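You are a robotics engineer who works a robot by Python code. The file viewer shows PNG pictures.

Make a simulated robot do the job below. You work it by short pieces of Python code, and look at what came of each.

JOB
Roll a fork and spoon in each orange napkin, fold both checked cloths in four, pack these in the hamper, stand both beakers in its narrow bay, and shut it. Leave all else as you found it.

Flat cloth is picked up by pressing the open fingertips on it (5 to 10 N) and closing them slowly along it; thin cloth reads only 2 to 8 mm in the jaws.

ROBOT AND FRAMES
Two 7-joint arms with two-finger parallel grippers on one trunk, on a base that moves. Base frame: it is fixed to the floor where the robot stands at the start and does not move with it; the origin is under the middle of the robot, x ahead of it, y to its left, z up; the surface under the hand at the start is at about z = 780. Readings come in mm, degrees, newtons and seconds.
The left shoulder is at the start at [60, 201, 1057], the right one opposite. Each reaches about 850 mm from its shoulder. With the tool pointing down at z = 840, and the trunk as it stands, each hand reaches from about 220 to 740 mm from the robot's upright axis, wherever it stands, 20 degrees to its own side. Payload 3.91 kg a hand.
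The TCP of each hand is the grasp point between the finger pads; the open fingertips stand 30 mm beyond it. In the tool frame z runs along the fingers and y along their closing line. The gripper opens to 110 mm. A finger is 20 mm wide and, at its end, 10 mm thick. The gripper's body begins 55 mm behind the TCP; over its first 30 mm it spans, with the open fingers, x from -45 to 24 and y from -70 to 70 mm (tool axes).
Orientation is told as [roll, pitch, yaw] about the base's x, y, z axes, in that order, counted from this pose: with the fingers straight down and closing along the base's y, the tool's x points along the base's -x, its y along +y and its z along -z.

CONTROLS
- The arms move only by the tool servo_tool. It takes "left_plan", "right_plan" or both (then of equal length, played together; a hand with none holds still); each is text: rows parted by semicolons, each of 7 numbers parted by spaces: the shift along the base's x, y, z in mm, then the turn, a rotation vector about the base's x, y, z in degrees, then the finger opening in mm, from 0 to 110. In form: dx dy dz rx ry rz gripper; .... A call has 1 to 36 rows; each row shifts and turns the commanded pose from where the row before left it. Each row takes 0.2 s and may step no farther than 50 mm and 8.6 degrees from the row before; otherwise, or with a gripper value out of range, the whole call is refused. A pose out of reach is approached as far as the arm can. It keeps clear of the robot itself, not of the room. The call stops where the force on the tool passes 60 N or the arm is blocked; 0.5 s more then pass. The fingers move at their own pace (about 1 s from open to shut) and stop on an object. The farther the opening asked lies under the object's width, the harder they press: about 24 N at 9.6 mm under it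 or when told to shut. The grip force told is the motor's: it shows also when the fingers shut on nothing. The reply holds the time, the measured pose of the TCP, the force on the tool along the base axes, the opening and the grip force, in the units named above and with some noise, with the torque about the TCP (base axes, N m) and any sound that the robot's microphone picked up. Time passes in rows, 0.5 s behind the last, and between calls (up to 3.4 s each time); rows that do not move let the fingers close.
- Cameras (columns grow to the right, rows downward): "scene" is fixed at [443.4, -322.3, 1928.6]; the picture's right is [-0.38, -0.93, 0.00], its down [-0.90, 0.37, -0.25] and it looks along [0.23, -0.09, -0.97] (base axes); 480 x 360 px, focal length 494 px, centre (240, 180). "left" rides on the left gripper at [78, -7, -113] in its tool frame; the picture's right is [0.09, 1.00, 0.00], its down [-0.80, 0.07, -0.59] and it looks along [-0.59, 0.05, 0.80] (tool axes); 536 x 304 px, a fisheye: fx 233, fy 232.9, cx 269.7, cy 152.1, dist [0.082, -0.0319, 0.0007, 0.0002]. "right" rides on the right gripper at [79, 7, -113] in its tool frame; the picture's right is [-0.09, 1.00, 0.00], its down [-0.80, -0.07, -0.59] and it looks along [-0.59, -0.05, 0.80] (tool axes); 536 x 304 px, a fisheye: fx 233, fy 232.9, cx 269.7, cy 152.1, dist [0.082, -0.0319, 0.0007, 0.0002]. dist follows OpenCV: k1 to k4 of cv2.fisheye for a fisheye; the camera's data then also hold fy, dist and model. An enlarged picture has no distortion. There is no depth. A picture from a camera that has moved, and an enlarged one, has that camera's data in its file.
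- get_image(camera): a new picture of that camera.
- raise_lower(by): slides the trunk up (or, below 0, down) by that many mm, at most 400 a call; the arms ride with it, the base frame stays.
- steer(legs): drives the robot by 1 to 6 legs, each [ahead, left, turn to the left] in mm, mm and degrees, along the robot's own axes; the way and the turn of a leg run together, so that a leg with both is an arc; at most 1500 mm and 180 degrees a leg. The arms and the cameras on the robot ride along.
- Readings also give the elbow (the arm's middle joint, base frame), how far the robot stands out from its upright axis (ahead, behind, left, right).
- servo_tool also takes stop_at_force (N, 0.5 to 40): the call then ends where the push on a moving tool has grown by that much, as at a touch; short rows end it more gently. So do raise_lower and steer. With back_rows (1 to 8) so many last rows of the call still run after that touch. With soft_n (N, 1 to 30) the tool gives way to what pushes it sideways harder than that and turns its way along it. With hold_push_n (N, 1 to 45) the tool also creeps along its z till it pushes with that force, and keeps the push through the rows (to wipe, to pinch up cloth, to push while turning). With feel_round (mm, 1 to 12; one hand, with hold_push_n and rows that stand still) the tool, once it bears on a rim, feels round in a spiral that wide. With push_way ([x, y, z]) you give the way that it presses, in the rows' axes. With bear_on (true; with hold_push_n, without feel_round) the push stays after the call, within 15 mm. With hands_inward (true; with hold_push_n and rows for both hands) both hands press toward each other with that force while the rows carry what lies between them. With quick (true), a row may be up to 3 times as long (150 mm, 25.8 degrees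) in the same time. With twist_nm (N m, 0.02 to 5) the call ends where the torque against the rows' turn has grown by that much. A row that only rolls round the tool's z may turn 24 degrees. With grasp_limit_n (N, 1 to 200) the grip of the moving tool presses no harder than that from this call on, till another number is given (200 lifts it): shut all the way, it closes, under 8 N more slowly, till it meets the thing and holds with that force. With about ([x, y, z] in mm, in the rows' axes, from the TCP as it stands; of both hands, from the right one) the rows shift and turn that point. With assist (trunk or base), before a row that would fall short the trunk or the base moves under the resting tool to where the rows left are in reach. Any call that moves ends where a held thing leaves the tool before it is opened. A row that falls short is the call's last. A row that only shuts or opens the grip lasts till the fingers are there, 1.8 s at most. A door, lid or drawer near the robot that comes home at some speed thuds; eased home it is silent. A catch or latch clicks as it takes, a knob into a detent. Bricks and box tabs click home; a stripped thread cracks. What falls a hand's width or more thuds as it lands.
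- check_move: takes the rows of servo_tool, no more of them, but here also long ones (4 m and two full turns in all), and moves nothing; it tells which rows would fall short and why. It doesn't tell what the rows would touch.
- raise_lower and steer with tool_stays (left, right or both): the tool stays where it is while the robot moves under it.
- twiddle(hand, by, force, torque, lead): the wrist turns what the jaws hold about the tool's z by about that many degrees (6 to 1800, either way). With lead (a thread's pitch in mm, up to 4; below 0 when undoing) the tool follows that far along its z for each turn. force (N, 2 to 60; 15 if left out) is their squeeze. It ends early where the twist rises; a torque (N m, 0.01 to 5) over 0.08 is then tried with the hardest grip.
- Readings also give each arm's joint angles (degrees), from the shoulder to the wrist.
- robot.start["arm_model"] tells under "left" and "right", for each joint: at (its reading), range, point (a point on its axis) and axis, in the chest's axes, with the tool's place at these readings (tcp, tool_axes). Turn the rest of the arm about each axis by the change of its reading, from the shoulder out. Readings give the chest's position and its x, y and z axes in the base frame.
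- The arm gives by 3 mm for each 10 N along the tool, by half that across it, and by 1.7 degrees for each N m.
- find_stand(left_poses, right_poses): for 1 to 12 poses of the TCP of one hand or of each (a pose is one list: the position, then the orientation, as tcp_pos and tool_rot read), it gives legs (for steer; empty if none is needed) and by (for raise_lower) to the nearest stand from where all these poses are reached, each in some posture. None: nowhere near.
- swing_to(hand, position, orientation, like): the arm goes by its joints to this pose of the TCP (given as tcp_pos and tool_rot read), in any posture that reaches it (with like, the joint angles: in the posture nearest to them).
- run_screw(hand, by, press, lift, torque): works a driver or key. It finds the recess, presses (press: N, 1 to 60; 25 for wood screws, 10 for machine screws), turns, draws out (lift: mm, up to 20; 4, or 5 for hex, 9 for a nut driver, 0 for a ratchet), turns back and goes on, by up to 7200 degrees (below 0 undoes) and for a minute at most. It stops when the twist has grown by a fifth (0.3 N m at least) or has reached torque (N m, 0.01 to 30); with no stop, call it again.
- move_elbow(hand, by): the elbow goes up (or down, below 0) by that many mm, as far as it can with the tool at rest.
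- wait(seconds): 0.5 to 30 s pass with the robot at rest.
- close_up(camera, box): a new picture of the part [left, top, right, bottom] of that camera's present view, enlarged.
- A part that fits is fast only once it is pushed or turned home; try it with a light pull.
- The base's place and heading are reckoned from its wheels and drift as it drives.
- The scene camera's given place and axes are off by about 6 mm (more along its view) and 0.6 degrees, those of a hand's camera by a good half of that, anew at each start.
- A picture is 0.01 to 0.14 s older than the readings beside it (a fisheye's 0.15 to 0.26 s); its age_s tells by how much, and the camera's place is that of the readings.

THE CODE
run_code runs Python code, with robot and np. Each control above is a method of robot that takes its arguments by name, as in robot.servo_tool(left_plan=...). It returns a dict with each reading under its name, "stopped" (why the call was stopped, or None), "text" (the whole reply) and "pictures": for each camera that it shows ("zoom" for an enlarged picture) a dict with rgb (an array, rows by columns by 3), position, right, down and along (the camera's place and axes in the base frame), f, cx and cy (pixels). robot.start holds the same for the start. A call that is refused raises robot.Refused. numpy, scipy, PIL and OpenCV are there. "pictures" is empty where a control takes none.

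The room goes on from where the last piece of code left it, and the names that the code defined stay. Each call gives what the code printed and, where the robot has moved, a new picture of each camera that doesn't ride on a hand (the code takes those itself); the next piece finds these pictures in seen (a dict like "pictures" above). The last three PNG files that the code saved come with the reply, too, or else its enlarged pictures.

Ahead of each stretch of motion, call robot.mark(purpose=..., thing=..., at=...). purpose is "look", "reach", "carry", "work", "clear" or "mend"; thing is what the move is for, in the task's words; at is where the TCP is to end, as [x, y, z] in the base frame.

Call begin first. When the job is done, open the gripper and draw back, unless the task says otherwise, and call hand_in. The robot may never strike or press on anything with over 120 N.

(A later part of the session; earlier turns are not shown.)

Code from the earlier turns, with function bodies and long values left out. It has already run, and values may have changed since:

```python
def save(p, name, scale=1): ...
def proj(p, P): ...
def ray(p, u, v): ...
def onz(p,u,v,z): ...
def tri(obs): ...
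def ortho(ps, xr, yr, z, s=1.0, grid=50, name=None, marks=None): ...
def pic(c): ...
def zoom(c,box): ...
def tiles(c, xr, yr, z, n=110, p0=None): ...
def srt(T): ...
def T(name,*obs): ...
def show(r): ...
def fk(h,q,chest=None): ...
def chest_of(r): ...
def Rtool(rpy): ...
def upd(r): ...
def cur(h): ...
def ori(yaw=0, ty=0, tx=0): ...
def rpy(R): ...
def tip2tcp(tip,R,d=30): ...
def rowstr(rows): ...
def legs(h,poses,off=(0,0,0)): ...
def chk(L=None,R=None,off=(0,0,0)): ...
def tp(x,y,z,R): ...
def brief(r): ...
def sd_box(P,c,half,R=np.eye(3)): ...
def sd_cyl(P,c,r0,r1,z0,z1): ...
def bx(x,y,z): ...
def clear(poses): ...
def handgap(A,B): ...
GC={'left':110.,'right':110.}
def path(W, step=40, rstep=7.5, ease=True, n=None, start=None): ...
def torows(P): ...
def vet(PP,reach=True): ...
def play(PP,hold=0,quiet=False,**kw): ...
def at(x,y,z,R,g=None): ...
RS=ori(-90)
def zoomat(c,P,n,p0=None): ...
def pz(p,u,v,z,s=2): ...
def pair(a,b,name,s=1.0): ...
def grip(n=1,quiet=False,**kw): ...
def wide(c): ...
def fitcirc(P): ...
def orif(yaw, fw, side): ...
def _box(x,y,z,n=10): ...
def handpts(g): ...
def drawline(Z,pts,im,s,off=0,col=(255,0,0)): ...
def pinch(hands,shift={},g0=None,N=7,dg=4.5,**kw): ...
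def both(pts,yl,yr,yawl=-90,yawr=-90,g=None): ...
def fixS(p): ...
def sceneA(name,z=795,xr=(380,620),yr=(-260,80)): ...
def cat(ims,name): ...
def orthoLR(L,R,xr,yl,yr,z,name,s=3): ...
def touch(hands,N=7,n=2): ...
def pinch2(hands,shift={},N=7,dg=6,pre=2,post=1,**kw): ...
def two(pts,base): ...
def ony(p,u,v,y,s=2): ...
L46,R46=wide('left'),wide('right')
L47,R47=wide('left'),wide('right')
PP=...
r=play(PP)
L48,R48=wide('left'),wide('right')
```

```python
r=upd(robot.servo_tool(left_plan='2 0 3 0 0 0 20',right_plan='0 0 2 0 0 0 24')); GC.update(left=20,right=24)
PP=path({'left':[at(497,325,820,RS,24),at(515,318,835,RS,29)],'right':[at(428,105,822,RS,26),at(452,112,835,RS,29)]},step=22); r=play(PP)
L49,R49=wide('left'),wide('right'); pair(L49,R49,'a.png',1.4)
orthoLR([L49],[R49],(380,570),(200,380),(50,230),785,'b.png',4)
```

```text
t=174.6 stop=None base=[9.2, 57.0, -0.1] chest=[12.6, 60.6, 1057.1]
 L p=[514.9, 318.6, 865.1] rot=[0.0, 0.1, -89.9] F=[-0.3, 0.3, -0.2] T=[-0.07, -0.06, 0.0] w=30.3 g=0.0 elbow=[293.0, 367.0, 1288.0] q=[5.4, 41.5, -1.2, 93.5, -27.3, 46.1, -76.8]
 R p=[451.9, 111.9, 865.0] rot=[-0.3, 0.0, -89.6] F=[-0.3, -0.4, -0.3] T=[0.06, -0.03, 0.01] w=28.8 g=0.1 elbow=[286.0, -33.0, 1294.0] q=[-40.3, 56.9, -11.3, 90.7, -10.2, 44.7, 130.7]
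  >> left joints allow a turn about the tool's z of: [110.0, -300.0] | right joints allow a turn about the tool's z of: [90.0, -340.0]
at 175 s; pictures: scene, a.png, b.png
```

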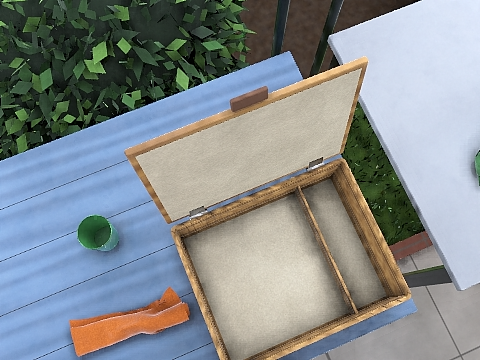

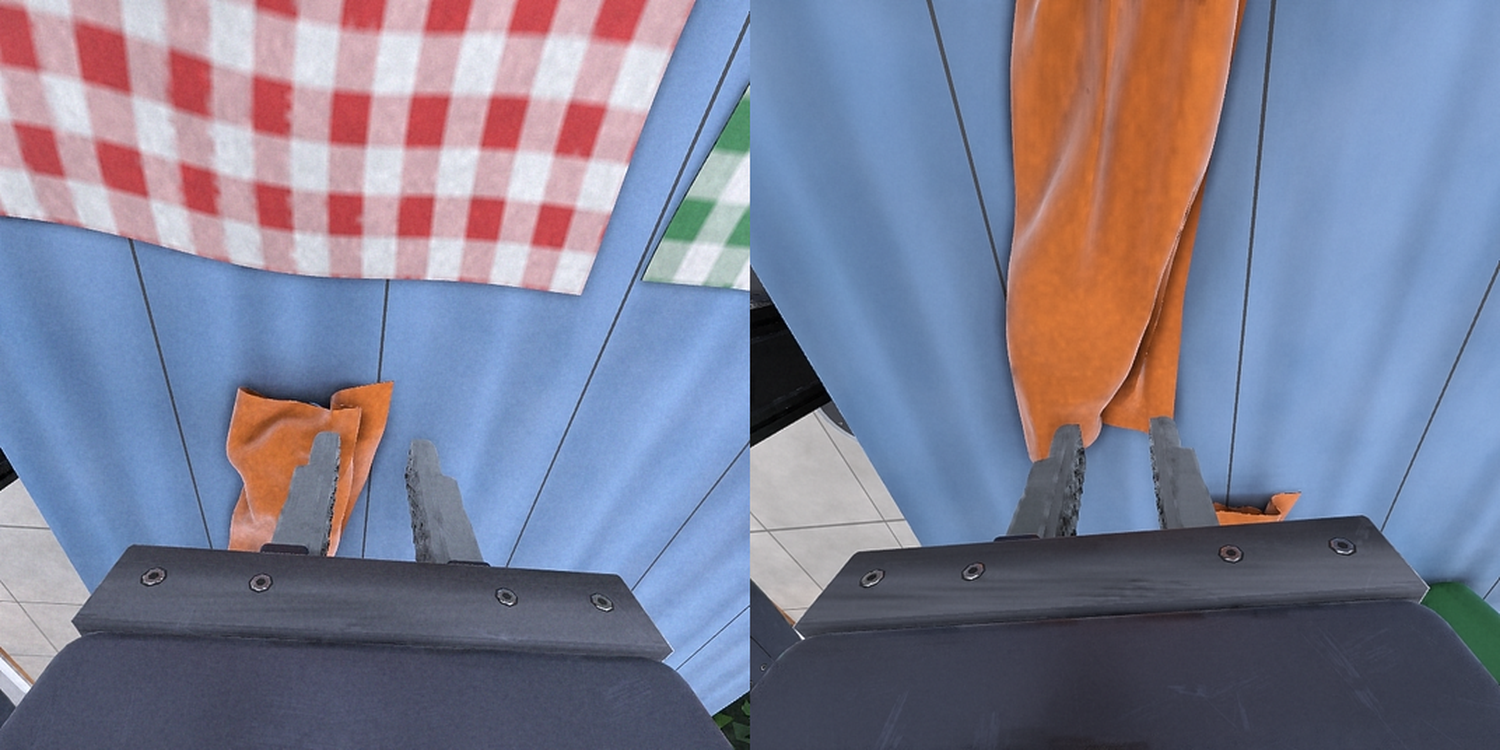

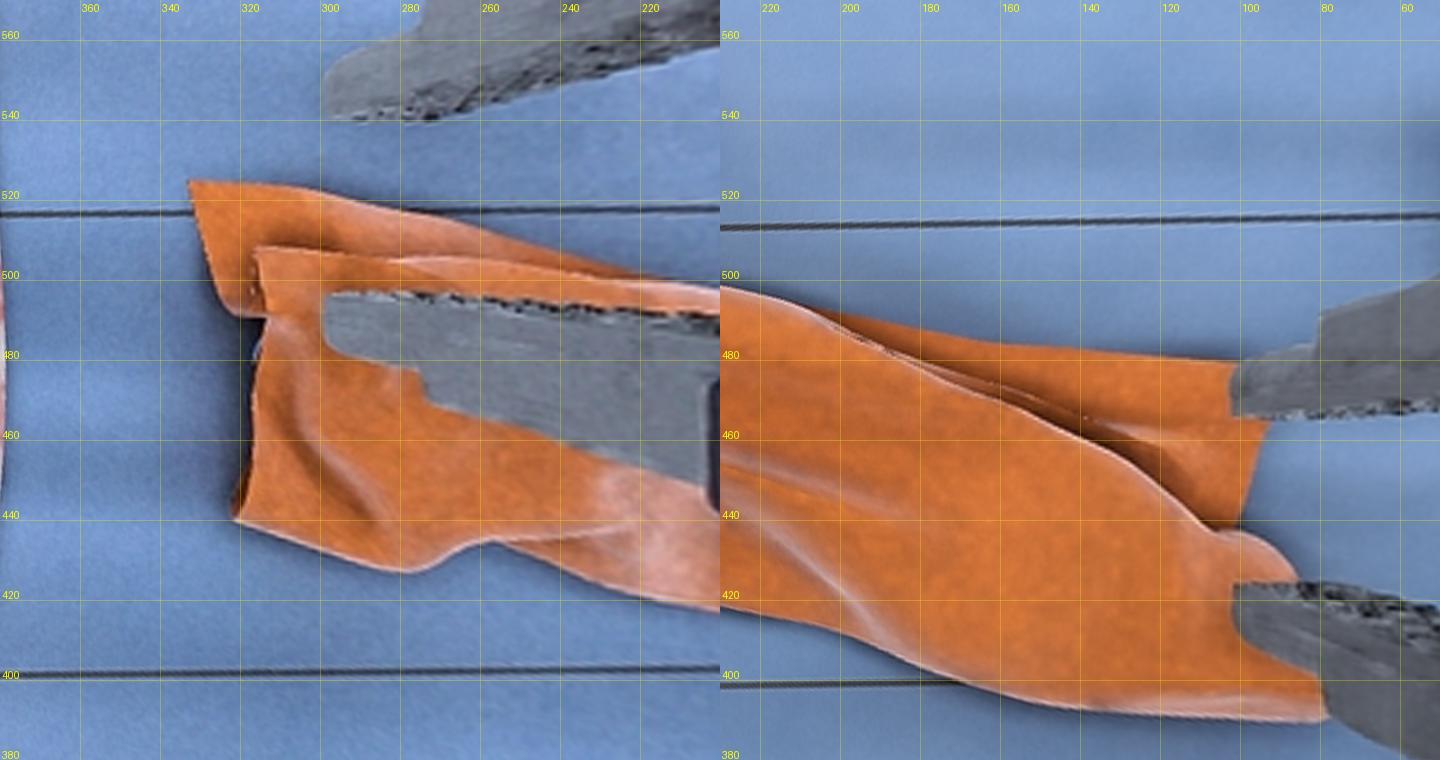

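```python
R0_=ori(0)
PP=path({'left':[at(517,316,812,ori(-10),26),at(517,314,782.3,R0_,26)],'right':[at(463,108,805,RS,28),at(464.5,108,782.3,RS,28)]},step=16,rstep=8); vet(PP)
r=play(PP,quiet=True)
r=pinch2(['left','right'],{'left':(0,-9,0),'right':(-6,0,0)})
L50,R50=wide('left'),wide('right'); pair(L50,R50,'a.png',1.4)
```

```text
left 13 rows; clearance {}
right 13 rows; clearance {}
hand gap 43
every row is in reach
t=180.3 stop=None base=[9.2, 57.0, -0.1] chest=[11.8, 60.2, 1057.2]
 L p=[518.3, 305.2, 811.3] rot=[-0.1, 0.1, -0.3] F=[-1.6, 1.1, 8.7] T=[-0.04, -0.04, 0.01] w=1.8 g=20.9 elbow=[332.0, 301.0, 1268.0] q=[-7.4, 51.1, -21.2, 92.4, -5.8, 36.5, -1.6]
 R p=[458.9, 108.4, 812.6] rot=[-0.1, -0.1, -90.0] F=[-0.4, 0.0, 6.4] T=[0.05, 0.06, 0.01] w=1.8 g=21.3 elbow=[308.0, -17.0, 1262.1] q=[-38.2, 63.8, -12.1, 89.2, -9.9, 38.8, 130.1]
  >> left joints allow a turn about the tool's z of: [210.0, -210.0] | right joints allow a turn about the tool's z of: [90.0, -340.0]
at 180 s; pictures: scene, a.png
```

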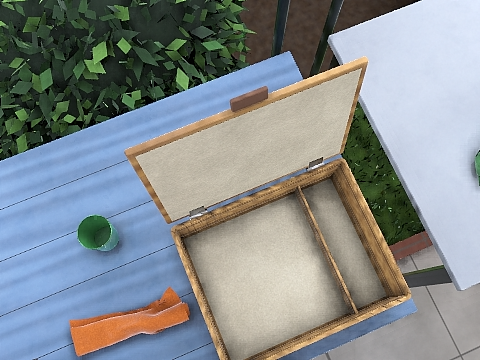

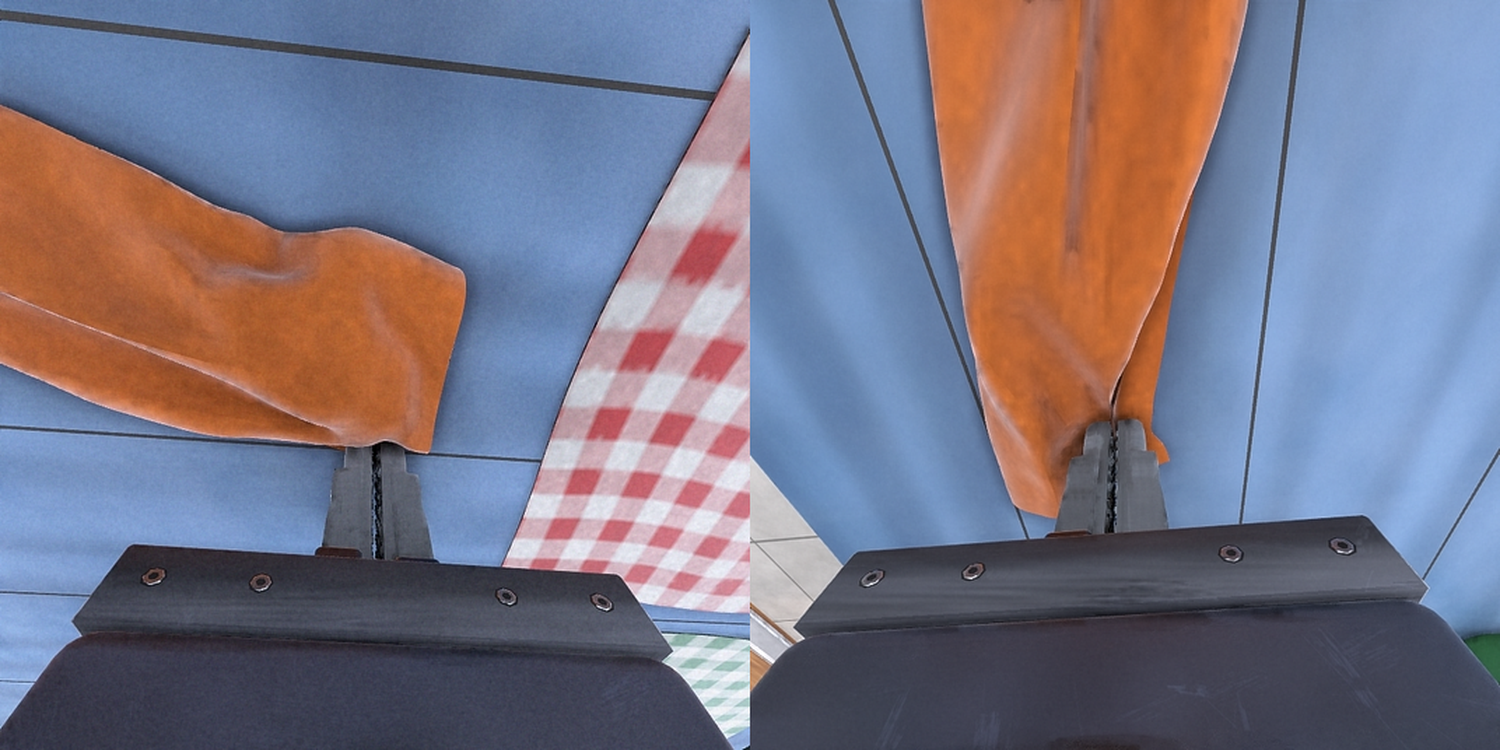

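```python
PP=path({'left':[at(520,307,820,R0_),at(500,308,900,R0_)],'right':[at(480,107,820,RS),at(495,105,885,RS)]},step=20); vet(PP)
r=play(PP)
def sw(c): return zoom(c,[0,0,200,260])
L51,R51=sw('left'),sw('right'); pair(L51,R51,'a.png',1.4)
```

```text
left 8 rows; clearance {}
right 8 rows; clearance {}
hand gap 35
every row is in reach
t=182.4 stop=None base=[9.2, 57.0, -0.1] chest=[12.5, 60.5, 1057.1]
 L p=[499.1, 308.4, 927.1] rot=[0.2, 0.0, 0.2] F=[-0.4, -1.0, -0.6] T=[-0.08, -0.09, 0.03] w=1.8 g=21.0 elbow=[258.0, 309.0, 1334.0] q=[-15.0, 35.0, -24.2, 96.0, -8.7, 49.8, 0.8]
 R p=[495.0, 104.9, 912.7] rot=[0.5, 0.1, -90.0] F=[-0.2, 1.1, -0.3] T=[0.05, 0.0, 0.01] w=1.8 g=21.4 elbow=[285.0, -46.0, 1300.0] q=[-38.8, 54.8, -12.4, 81.9, -8.9, 54.1, 126.4]
  >> left joints allow a turn about the tool's z of: [200.0, -210.0] | right joints allow a turn about the tool's z of: [90.0, -330.0]
at 182 s; pictures: scene, a.png
```

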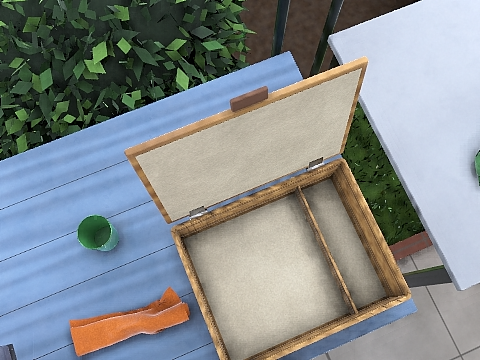

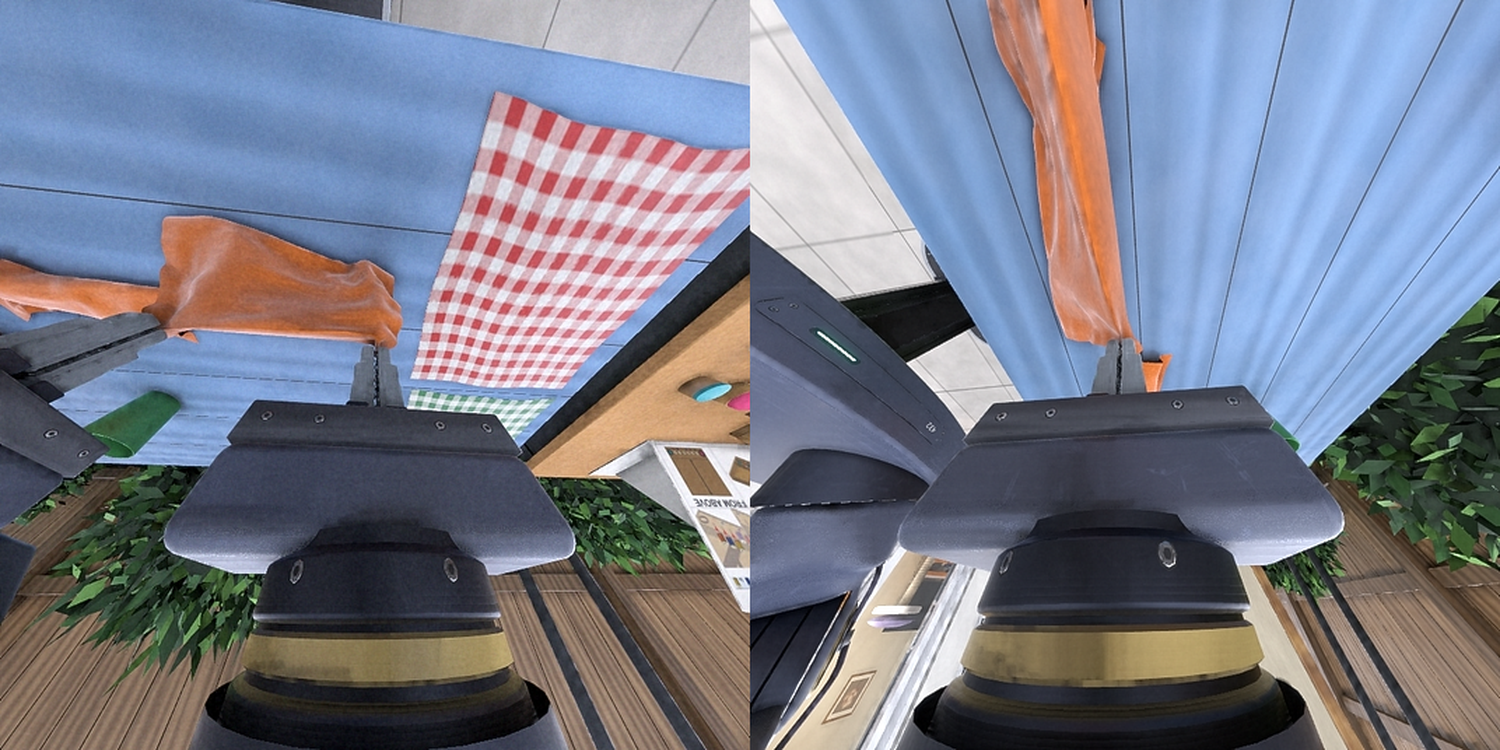

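```python
PP=path({'left':[at(470,306,935,R0_),at(425,306,935,R0_)],'right':[at(460,106,912,RS),at(415,106,910,RS)]},step=20); vet(PP)
r=play(PP)
L52,R52=sw('left'),sw('right'); pair(L52,R52,'a.png',1.4)
ortho([R52],(360,600),(60,360),787,3,grid=20,name='b.png')
```

```text
left 6 rows; clearance {}
right 6 rows; clearance {}
hand gap 37
every row is in reach
t=184.0 stop=None base=[9.2, 57.0, -0.1] chest=[12.2, 60.3, 1057.5]
 L p=[425.4, 305.1, 964.4] rot=[-0.1, 0.0, 0.0] F=[-0.1, 0.0, -0.8] T=[-0.07, -0.04, 0.02] w=1.8 g=21.3 elbow=[184.0, 327.0, 1369.0] q=[-21.4, 21.0, -26.6, 110.1, -13.9, 50.3, 5.3]
 R p=[415.3, 106.1, 940.0] rot=[-0.3, -0.3, -90.0] F=[0.2, -0.1, -0.2] T=[0.05, 0.03, 0.01] w=1.8 g=21.5 elbow=[237.0, -62.0, 1340.0] q=[-45.8, 45.2, -11.7, 96.5, -9.9, 51.7, 133.7]
  >> left joints allow a turn about the tool's z of: [190.0, -220.0] | right joints allow a turn about the tool's z of: [90.0, -350.0]
at 184 s; pictures: scene, a.png, b.png
```

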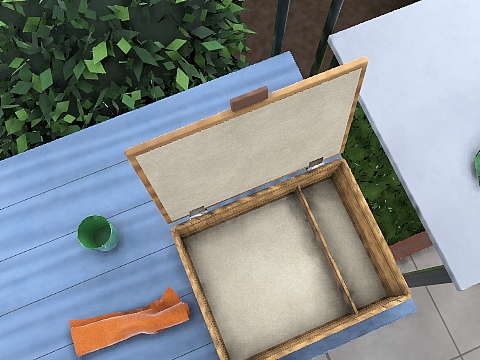

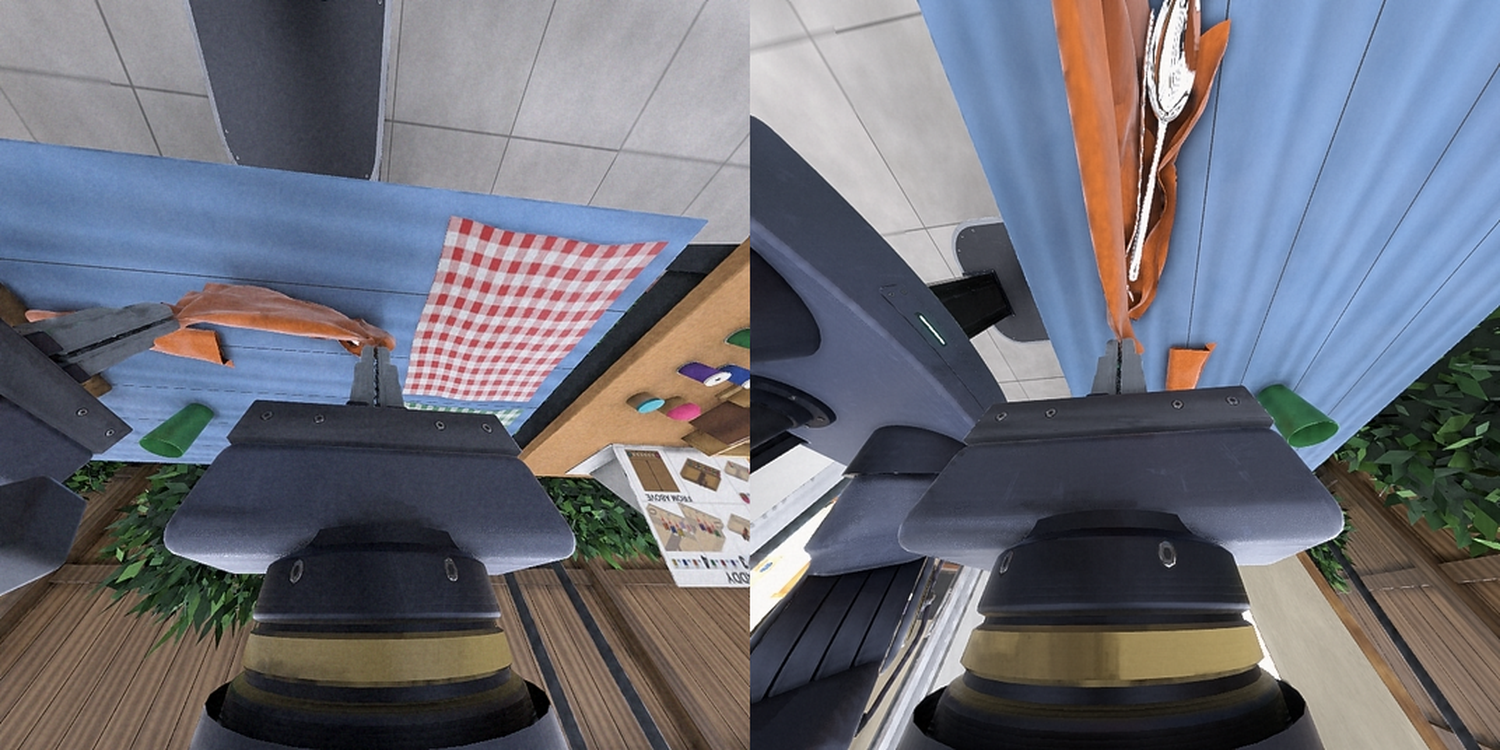

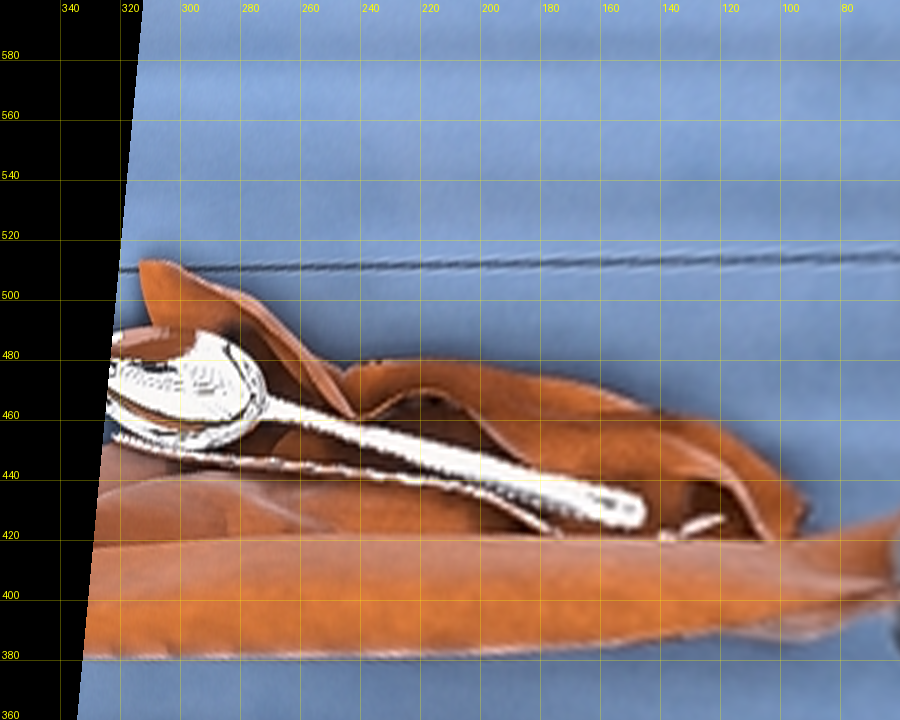

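```python
PP=path({'left':[at(510,306,935,R0_),at(590,306,960,R0_),at(610,306,1010,R0_),at(560,306,1055,R0_)],'right':[at(505,107,920,RS),at(590,107,955,RS),at(610,107,1008,RS),at(560,107,1050,RS)]},step=18); vet(PP)
r=play(PP)
L53,R53=sw('left'),sw('right'); pair(L53,R53,'a.png',1.4)
sceneA('b.png',z=785,xr=(460,680),yr=(0,240))
```

```text
left 19 rows; clearance {}
right 19 rows; clearance {}
hand gap 36
every row is in reach
t=188.2 stop=None base=[9.2, 57.0, -0.1] chest=[12.8, 60.4, 1057.5]
 L p=[560.5, 306.3, 1085.2] rot=[-0.1, 0.0, -0.1] F=[-0.5, 0.3, -0.4] T=[-0.09, -0.09, 0.01] w=1.8 g=20.9 elbow=[249.0, 306.0, 1341.0] q=[-17.0, 33.5, -21.7, 67.0, -8.3, 80.8, 0.0]
 R p=[560.2, 106.5, 1079.6] rot=[0.1, 0.0, -90.1] F=[0.0, 0.4, -0.3] T=[-0.01, 0.01, 0.01] w=1.8 g=21.2 elbow=[288.0, -52.0, 1300.0] q=[-37.5, 54.4, -12.0, 48.8, -7.7, 87.3, 120.5]
  >> left joints allow a turn about the tool's z of: [190.0, -210.0] | right joints allow a turn about the tool's z of: [60.0, -310.0]
at 189 s; pictures: scene, a.png, b.png
```

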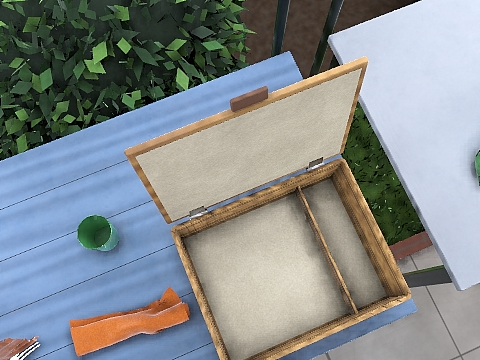

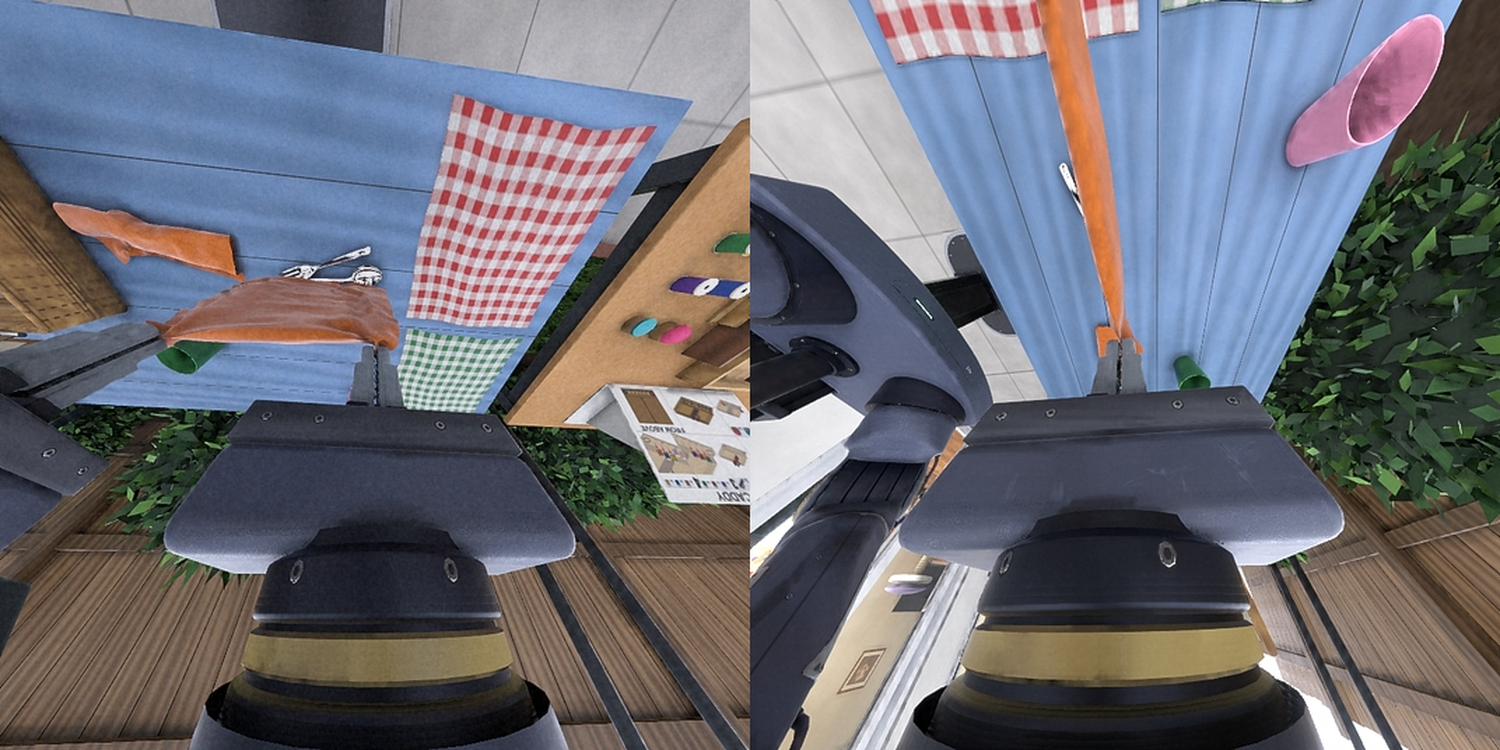

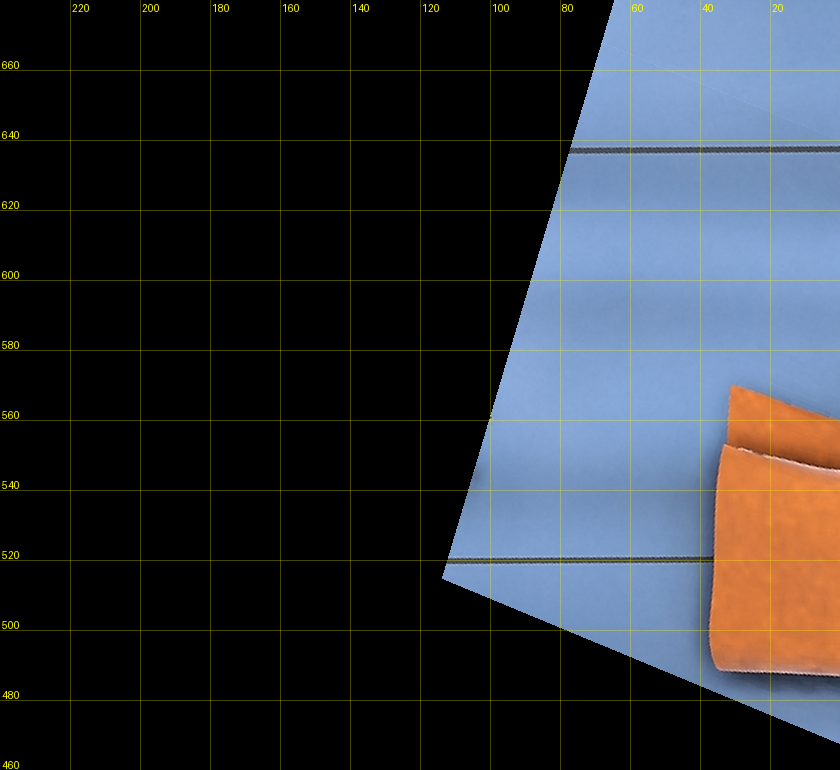

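```python
Z=zoomat('left',[530,230,785],170); save(Z,'a.png',2)
ortho([L53,Z],(420,640),(60,400),785,3.5,grid=20,name='b.png')
Z2=zoom('left',[20,40,300,200]); save(Z2,'c.png',2)
```

```text
at 190 s; pictures: a.png, b.png, c.png
```

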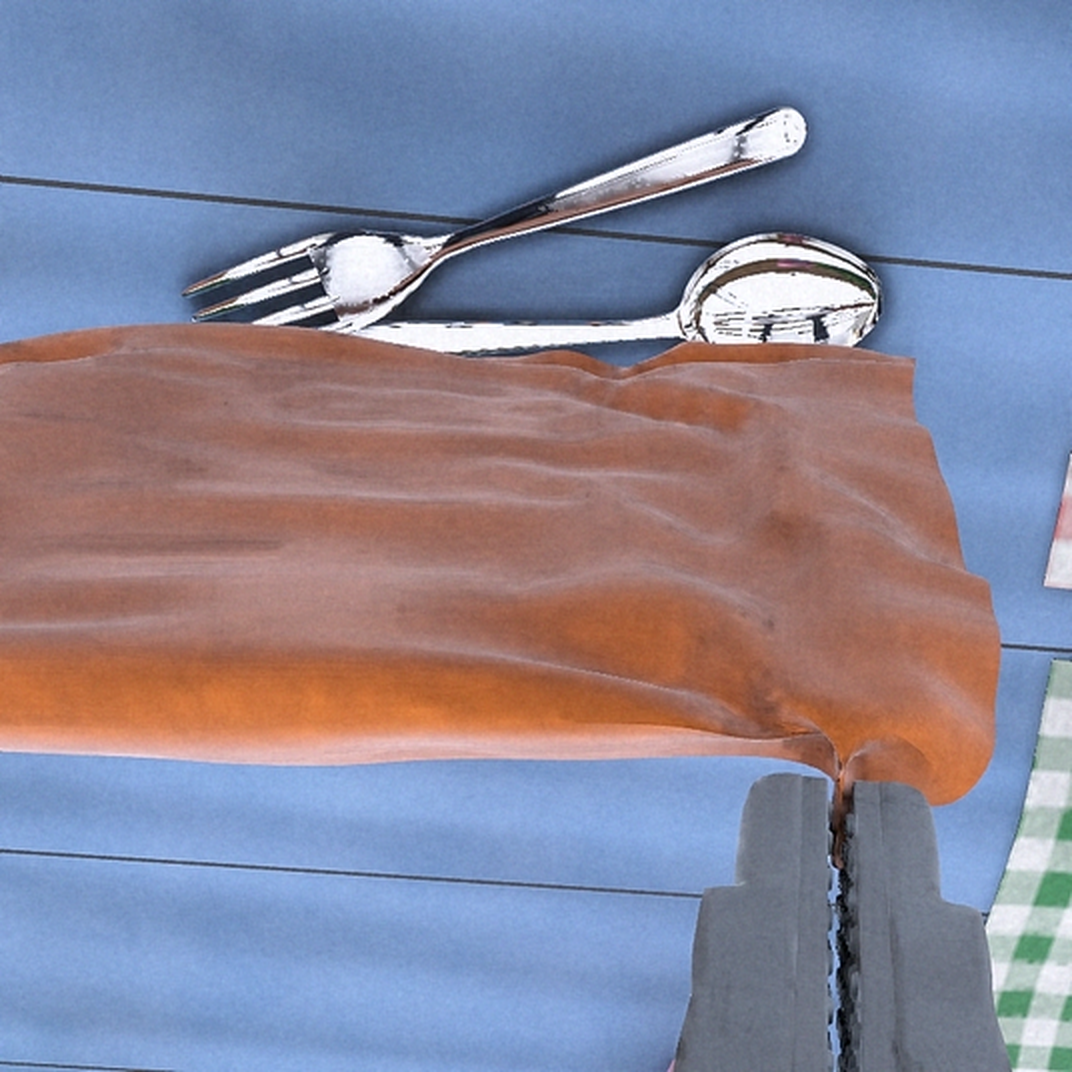

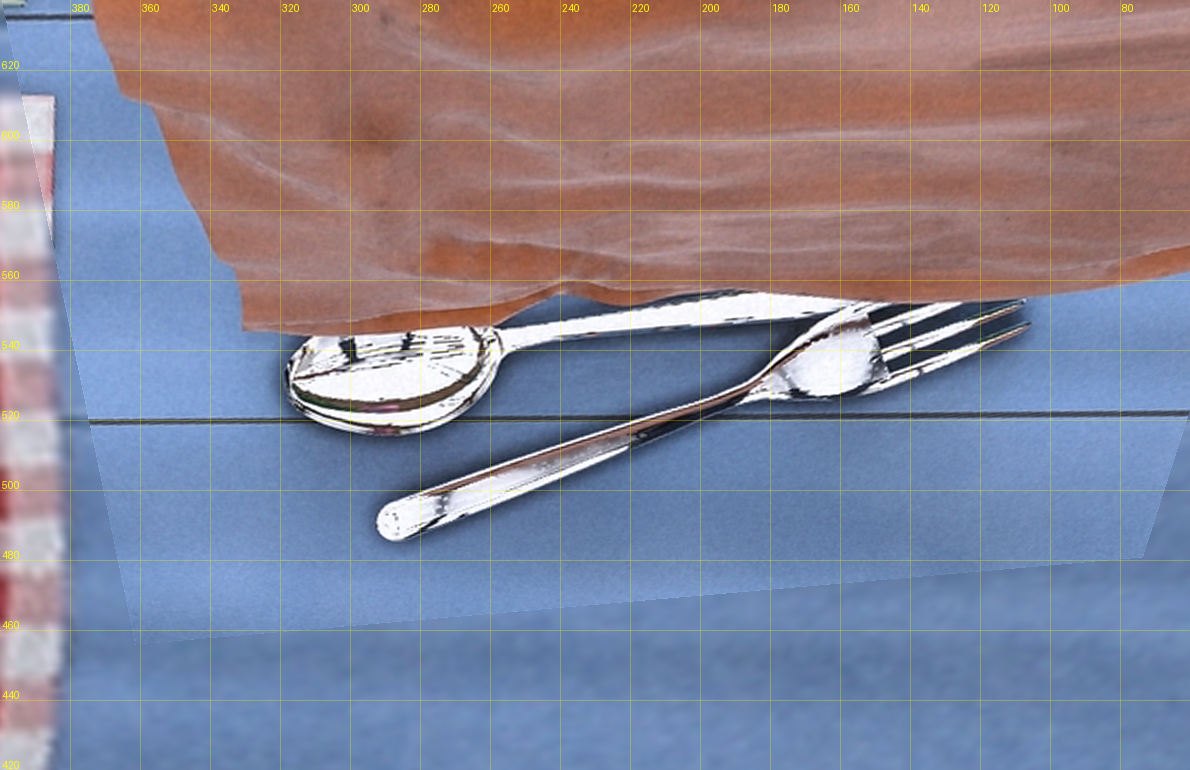

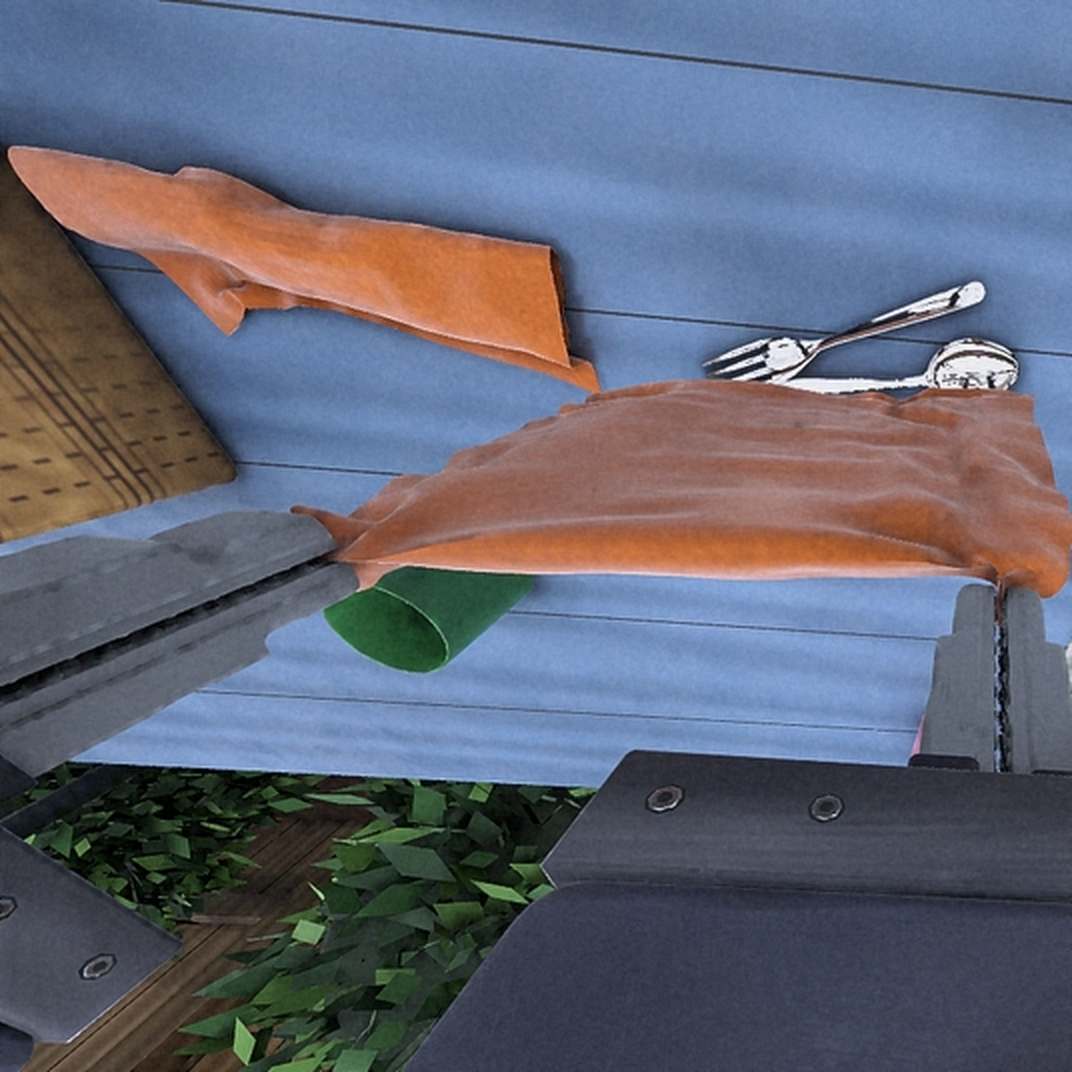

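```python
pts=[(400,1055),(290,1040),(272,1003),(330,962),(400,915),(448,848),(464,786)]
PP=path({'left':[at(x,306,z,R0_) for x,z in pts],'right':[at(x-6,107,z-2*(z>800),RS) for x,z in pts]},step=26); vet(PP)
```

```text
left 26 rows; clearance {}
right 26 rows; clearance {}
hand gap 36
every row is in reach
at 190 s; pictures: scene
```

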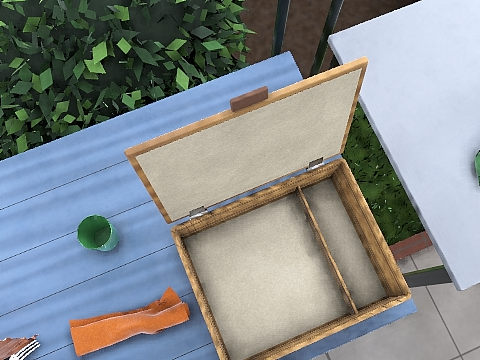

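```python
r=play(PP)
L54,R54=sw('left'),sw('right'); pair(L54,R54,'a.png',1.4)
```

```text
t=195.5 stop=None base=[9.2, 57.0, -0.1] chest=[12.5, 60.4, 1058.2]
 L p=[462.8, 306.1, 816.0] rot=[-0.2, 0.0, 0.0] F=[-0.5, 0.0, 0.2] T=[-0.03, -0.07, 0.01] w=1.8 g=21.4 elbow=[308.0, 310.0, 1294.0] q=[-8.3, 45.1, -21.6, 105.4, -9.6, 29.2, 1.4]
 R p=[457.0, 106.9, 816.6] rot=[0.1, 0.3, -90.1] F=[-0.1, 0.1, -0.4] T=[0.01, -0.01, 0.01] w=1.8 g=21.5 elbow=[308.0, -24.0, 1267.0] q=[-37.5, 62.7, -10.9, 90.4, -11.5, 38.2, 131.2]
  >> left joints allow a turn about the tool's z of: [210.0, -220.0] | right joints allow a turn about the tool's z of: [90.0, -340.0]
at 195 s; pictures: scene, a.png
```

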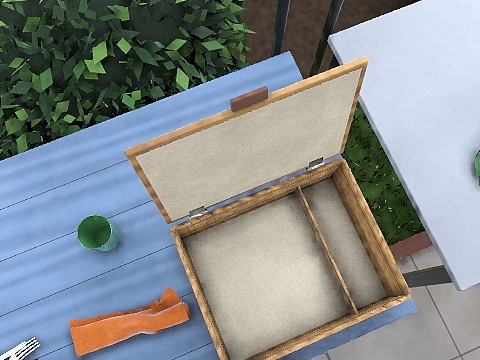

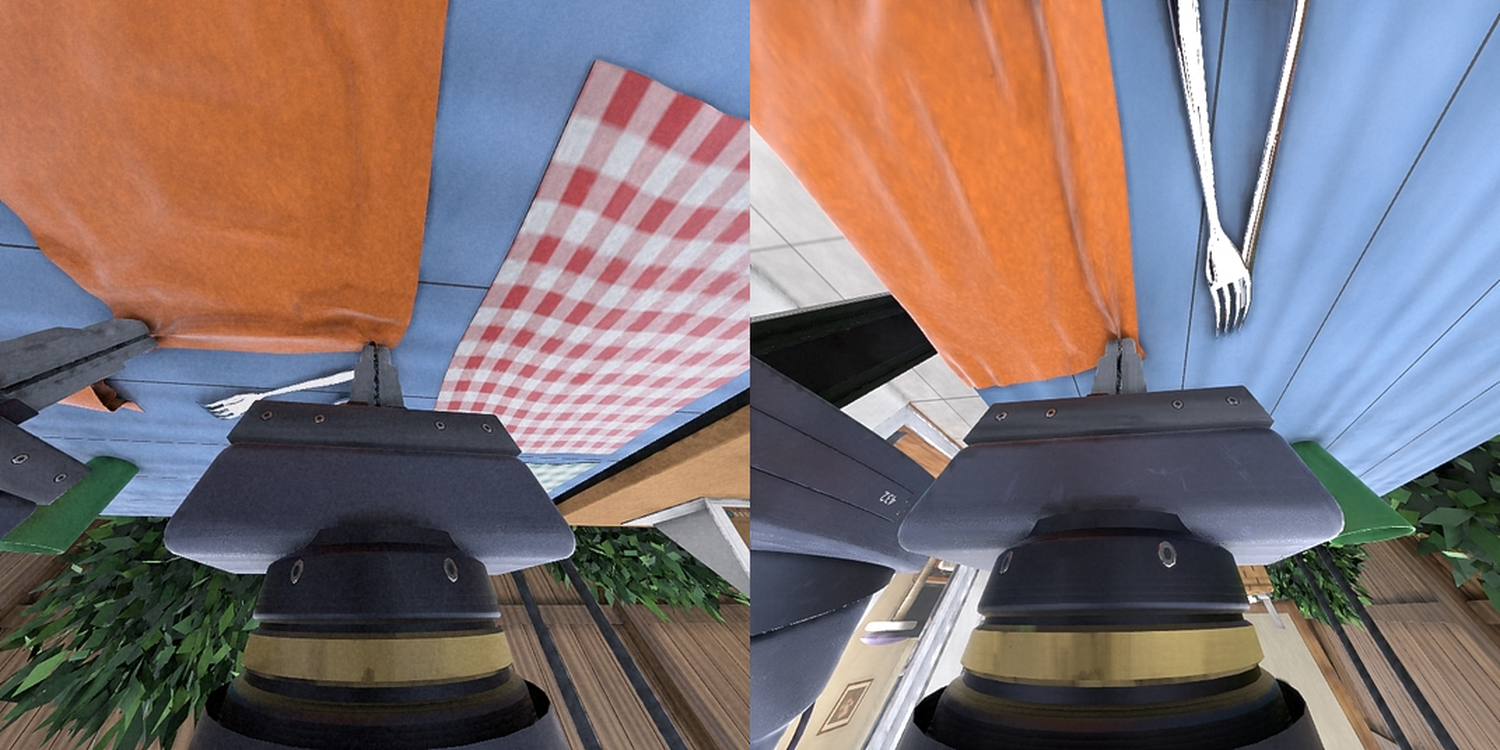

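```python
r=upd(robot.servo_tool(left_plan='0 0 0 0 0 0 26',right_plan='0 0 0 0 0 0 24')); GC.update(left=26,right=24)
PP=path({'left':[at(464,312,825,ori(-8),28),at(455,380,850,ori(-50),29),at(440,420,850,RS,29)],'right':[at(460,108,815,RS,24),at(490,150,840,ori(-80),24),at(510,200,845,ori(-72),22)]},step=30,rstep=8); vet(PP)
r=play(PP)
L55,R55=sw('left'),sw('right'); R55z=wide('right'); pair(L55,R55,'a.png',1.4)
ortho([R55,R55z],(280,600),(40,380),785,3,grid=20,name='b.png')
```

```text
left 13 rows; clearance {}
right 13 rows; clearance {}
hand gap 37
every row is in reach
t=199.2 stop=None base=[9.2, 57.0, -0.1] chest=[12.5, 61.1, 1058.2]
 L p=[440.5, 420.0, 880.3] rot=[0.0, -0.1, -89.9] F=[-0.6, 0.2, 0.2] T=[-0.04, -0.11, 0.01] w=28.8 g=0.1 elbow=[225.0, 417.0, 1315.0] q=[20.8, 29.3, 0.0, 103.9, -28.0, 42.9, -90.5]
 R p=[510.4, 200.9, 875.4] rot=[-0.2, -0.3, -71.8] F=[-0.2, -0.3, -0.2] T=[0.05, -0.02, 0.01] w=23.7 g=0.1 elbow=[315.0, 10.0, 1235.0] q=[-39.7, 70.3, -5.3, 62.1, -12.7, 60.8, 116.6]
  >> left joints allow a turn about the tool's z of: [100.0, -330.0] | right joints allow a turn about the tool's z of: [80.0, -310.0]
at 199 s; pictures: scene, a.png, b.png
```

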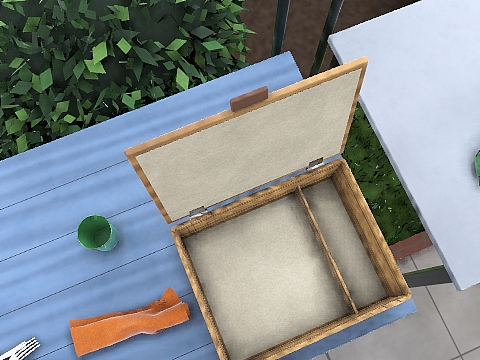

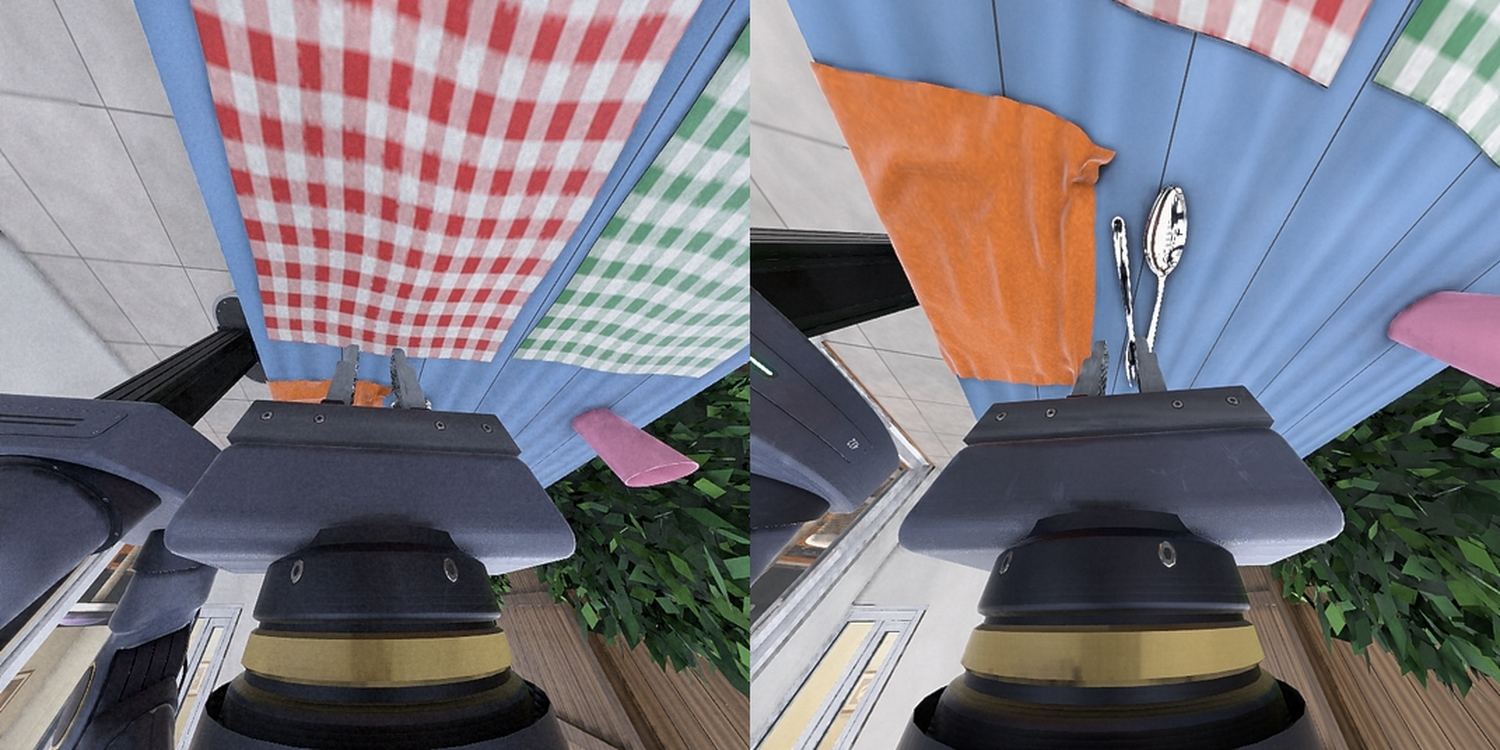

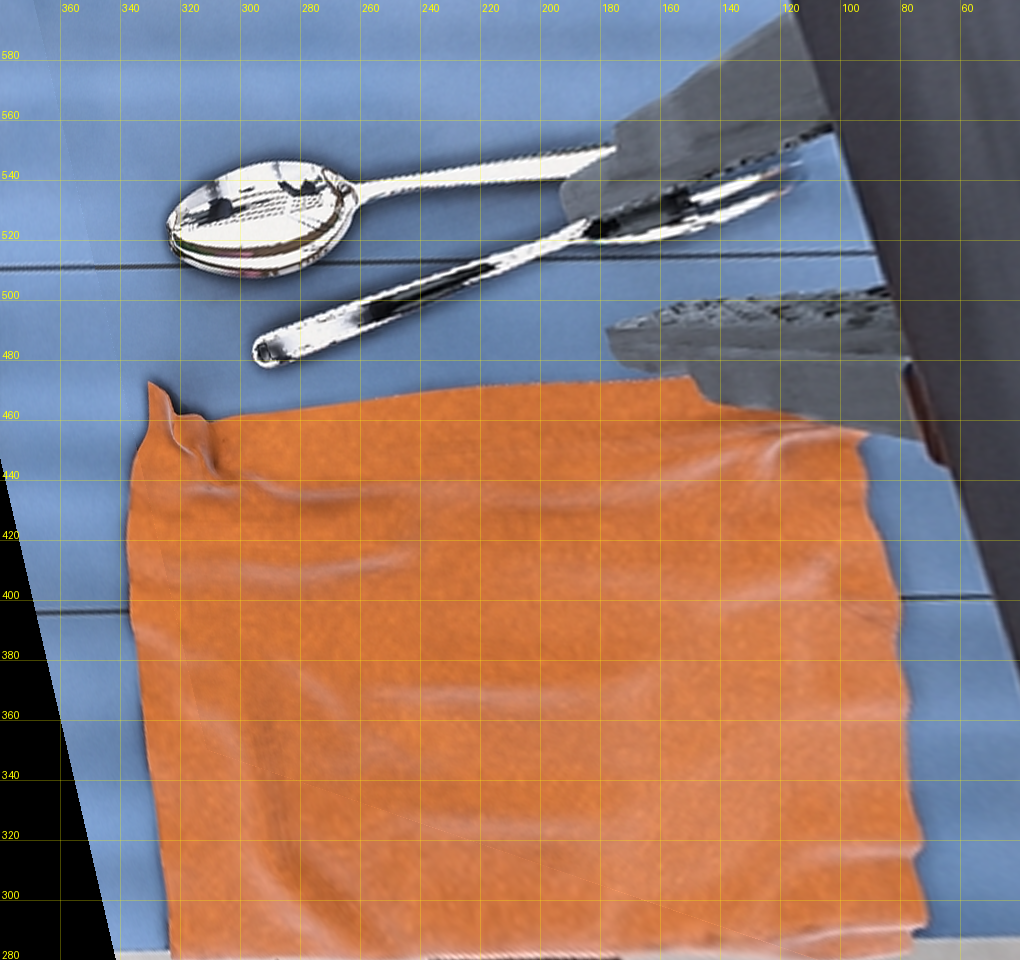

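```python
robot.mark(purpose='reach',thing='fork',at=[512,225,814])
Rf=ori(-70.5)
r=play(path({'right':[at(512,223,812,Rf,20),at(512,225,784,Rf,20)]},step=24),quiet=True)
R56=zoom('right',[170,0,370,200])
r=grip(2,right=0)
R57=zoom('right',[170,0,370,200]); pair(R56,R57,'a.png',1.2)
```

```text
t=201.4 stop=None base=[9.2, 57.0, -0.1] chest=[12.5, 61.2, 1058.4]
 L p=[440.5, 420.1, 880.3] rot=[0.0, -0.1, -89.7] F=[-0.6, 0.0, -0.1] T=[-0.01, -0.09, 0.01] w=28.8 g=0.0 elbow=[226.0, 417.0, 1315.0] q=[20.7, 29.4, 0.0, 103.9, -28.0, 42.9, -90.3]
 R p=[512.0, 224.8, 813.8] rot=[0.1, 0.3, -70.8] F=[0.0, 0.3, -0.1] T=[-0.03, -0.01, 0.02] w=7.8 g=24.5 elbow=[330.0, 31.0, 1189.0] q=[-38.6, 79.3, -3.7, 56.7, -14.2, 56.9, 117.4]
  >> right joints allow a turn about the tool's z of: [80.0, -310.0]
at 201 s; pictures: scene, a.png
```

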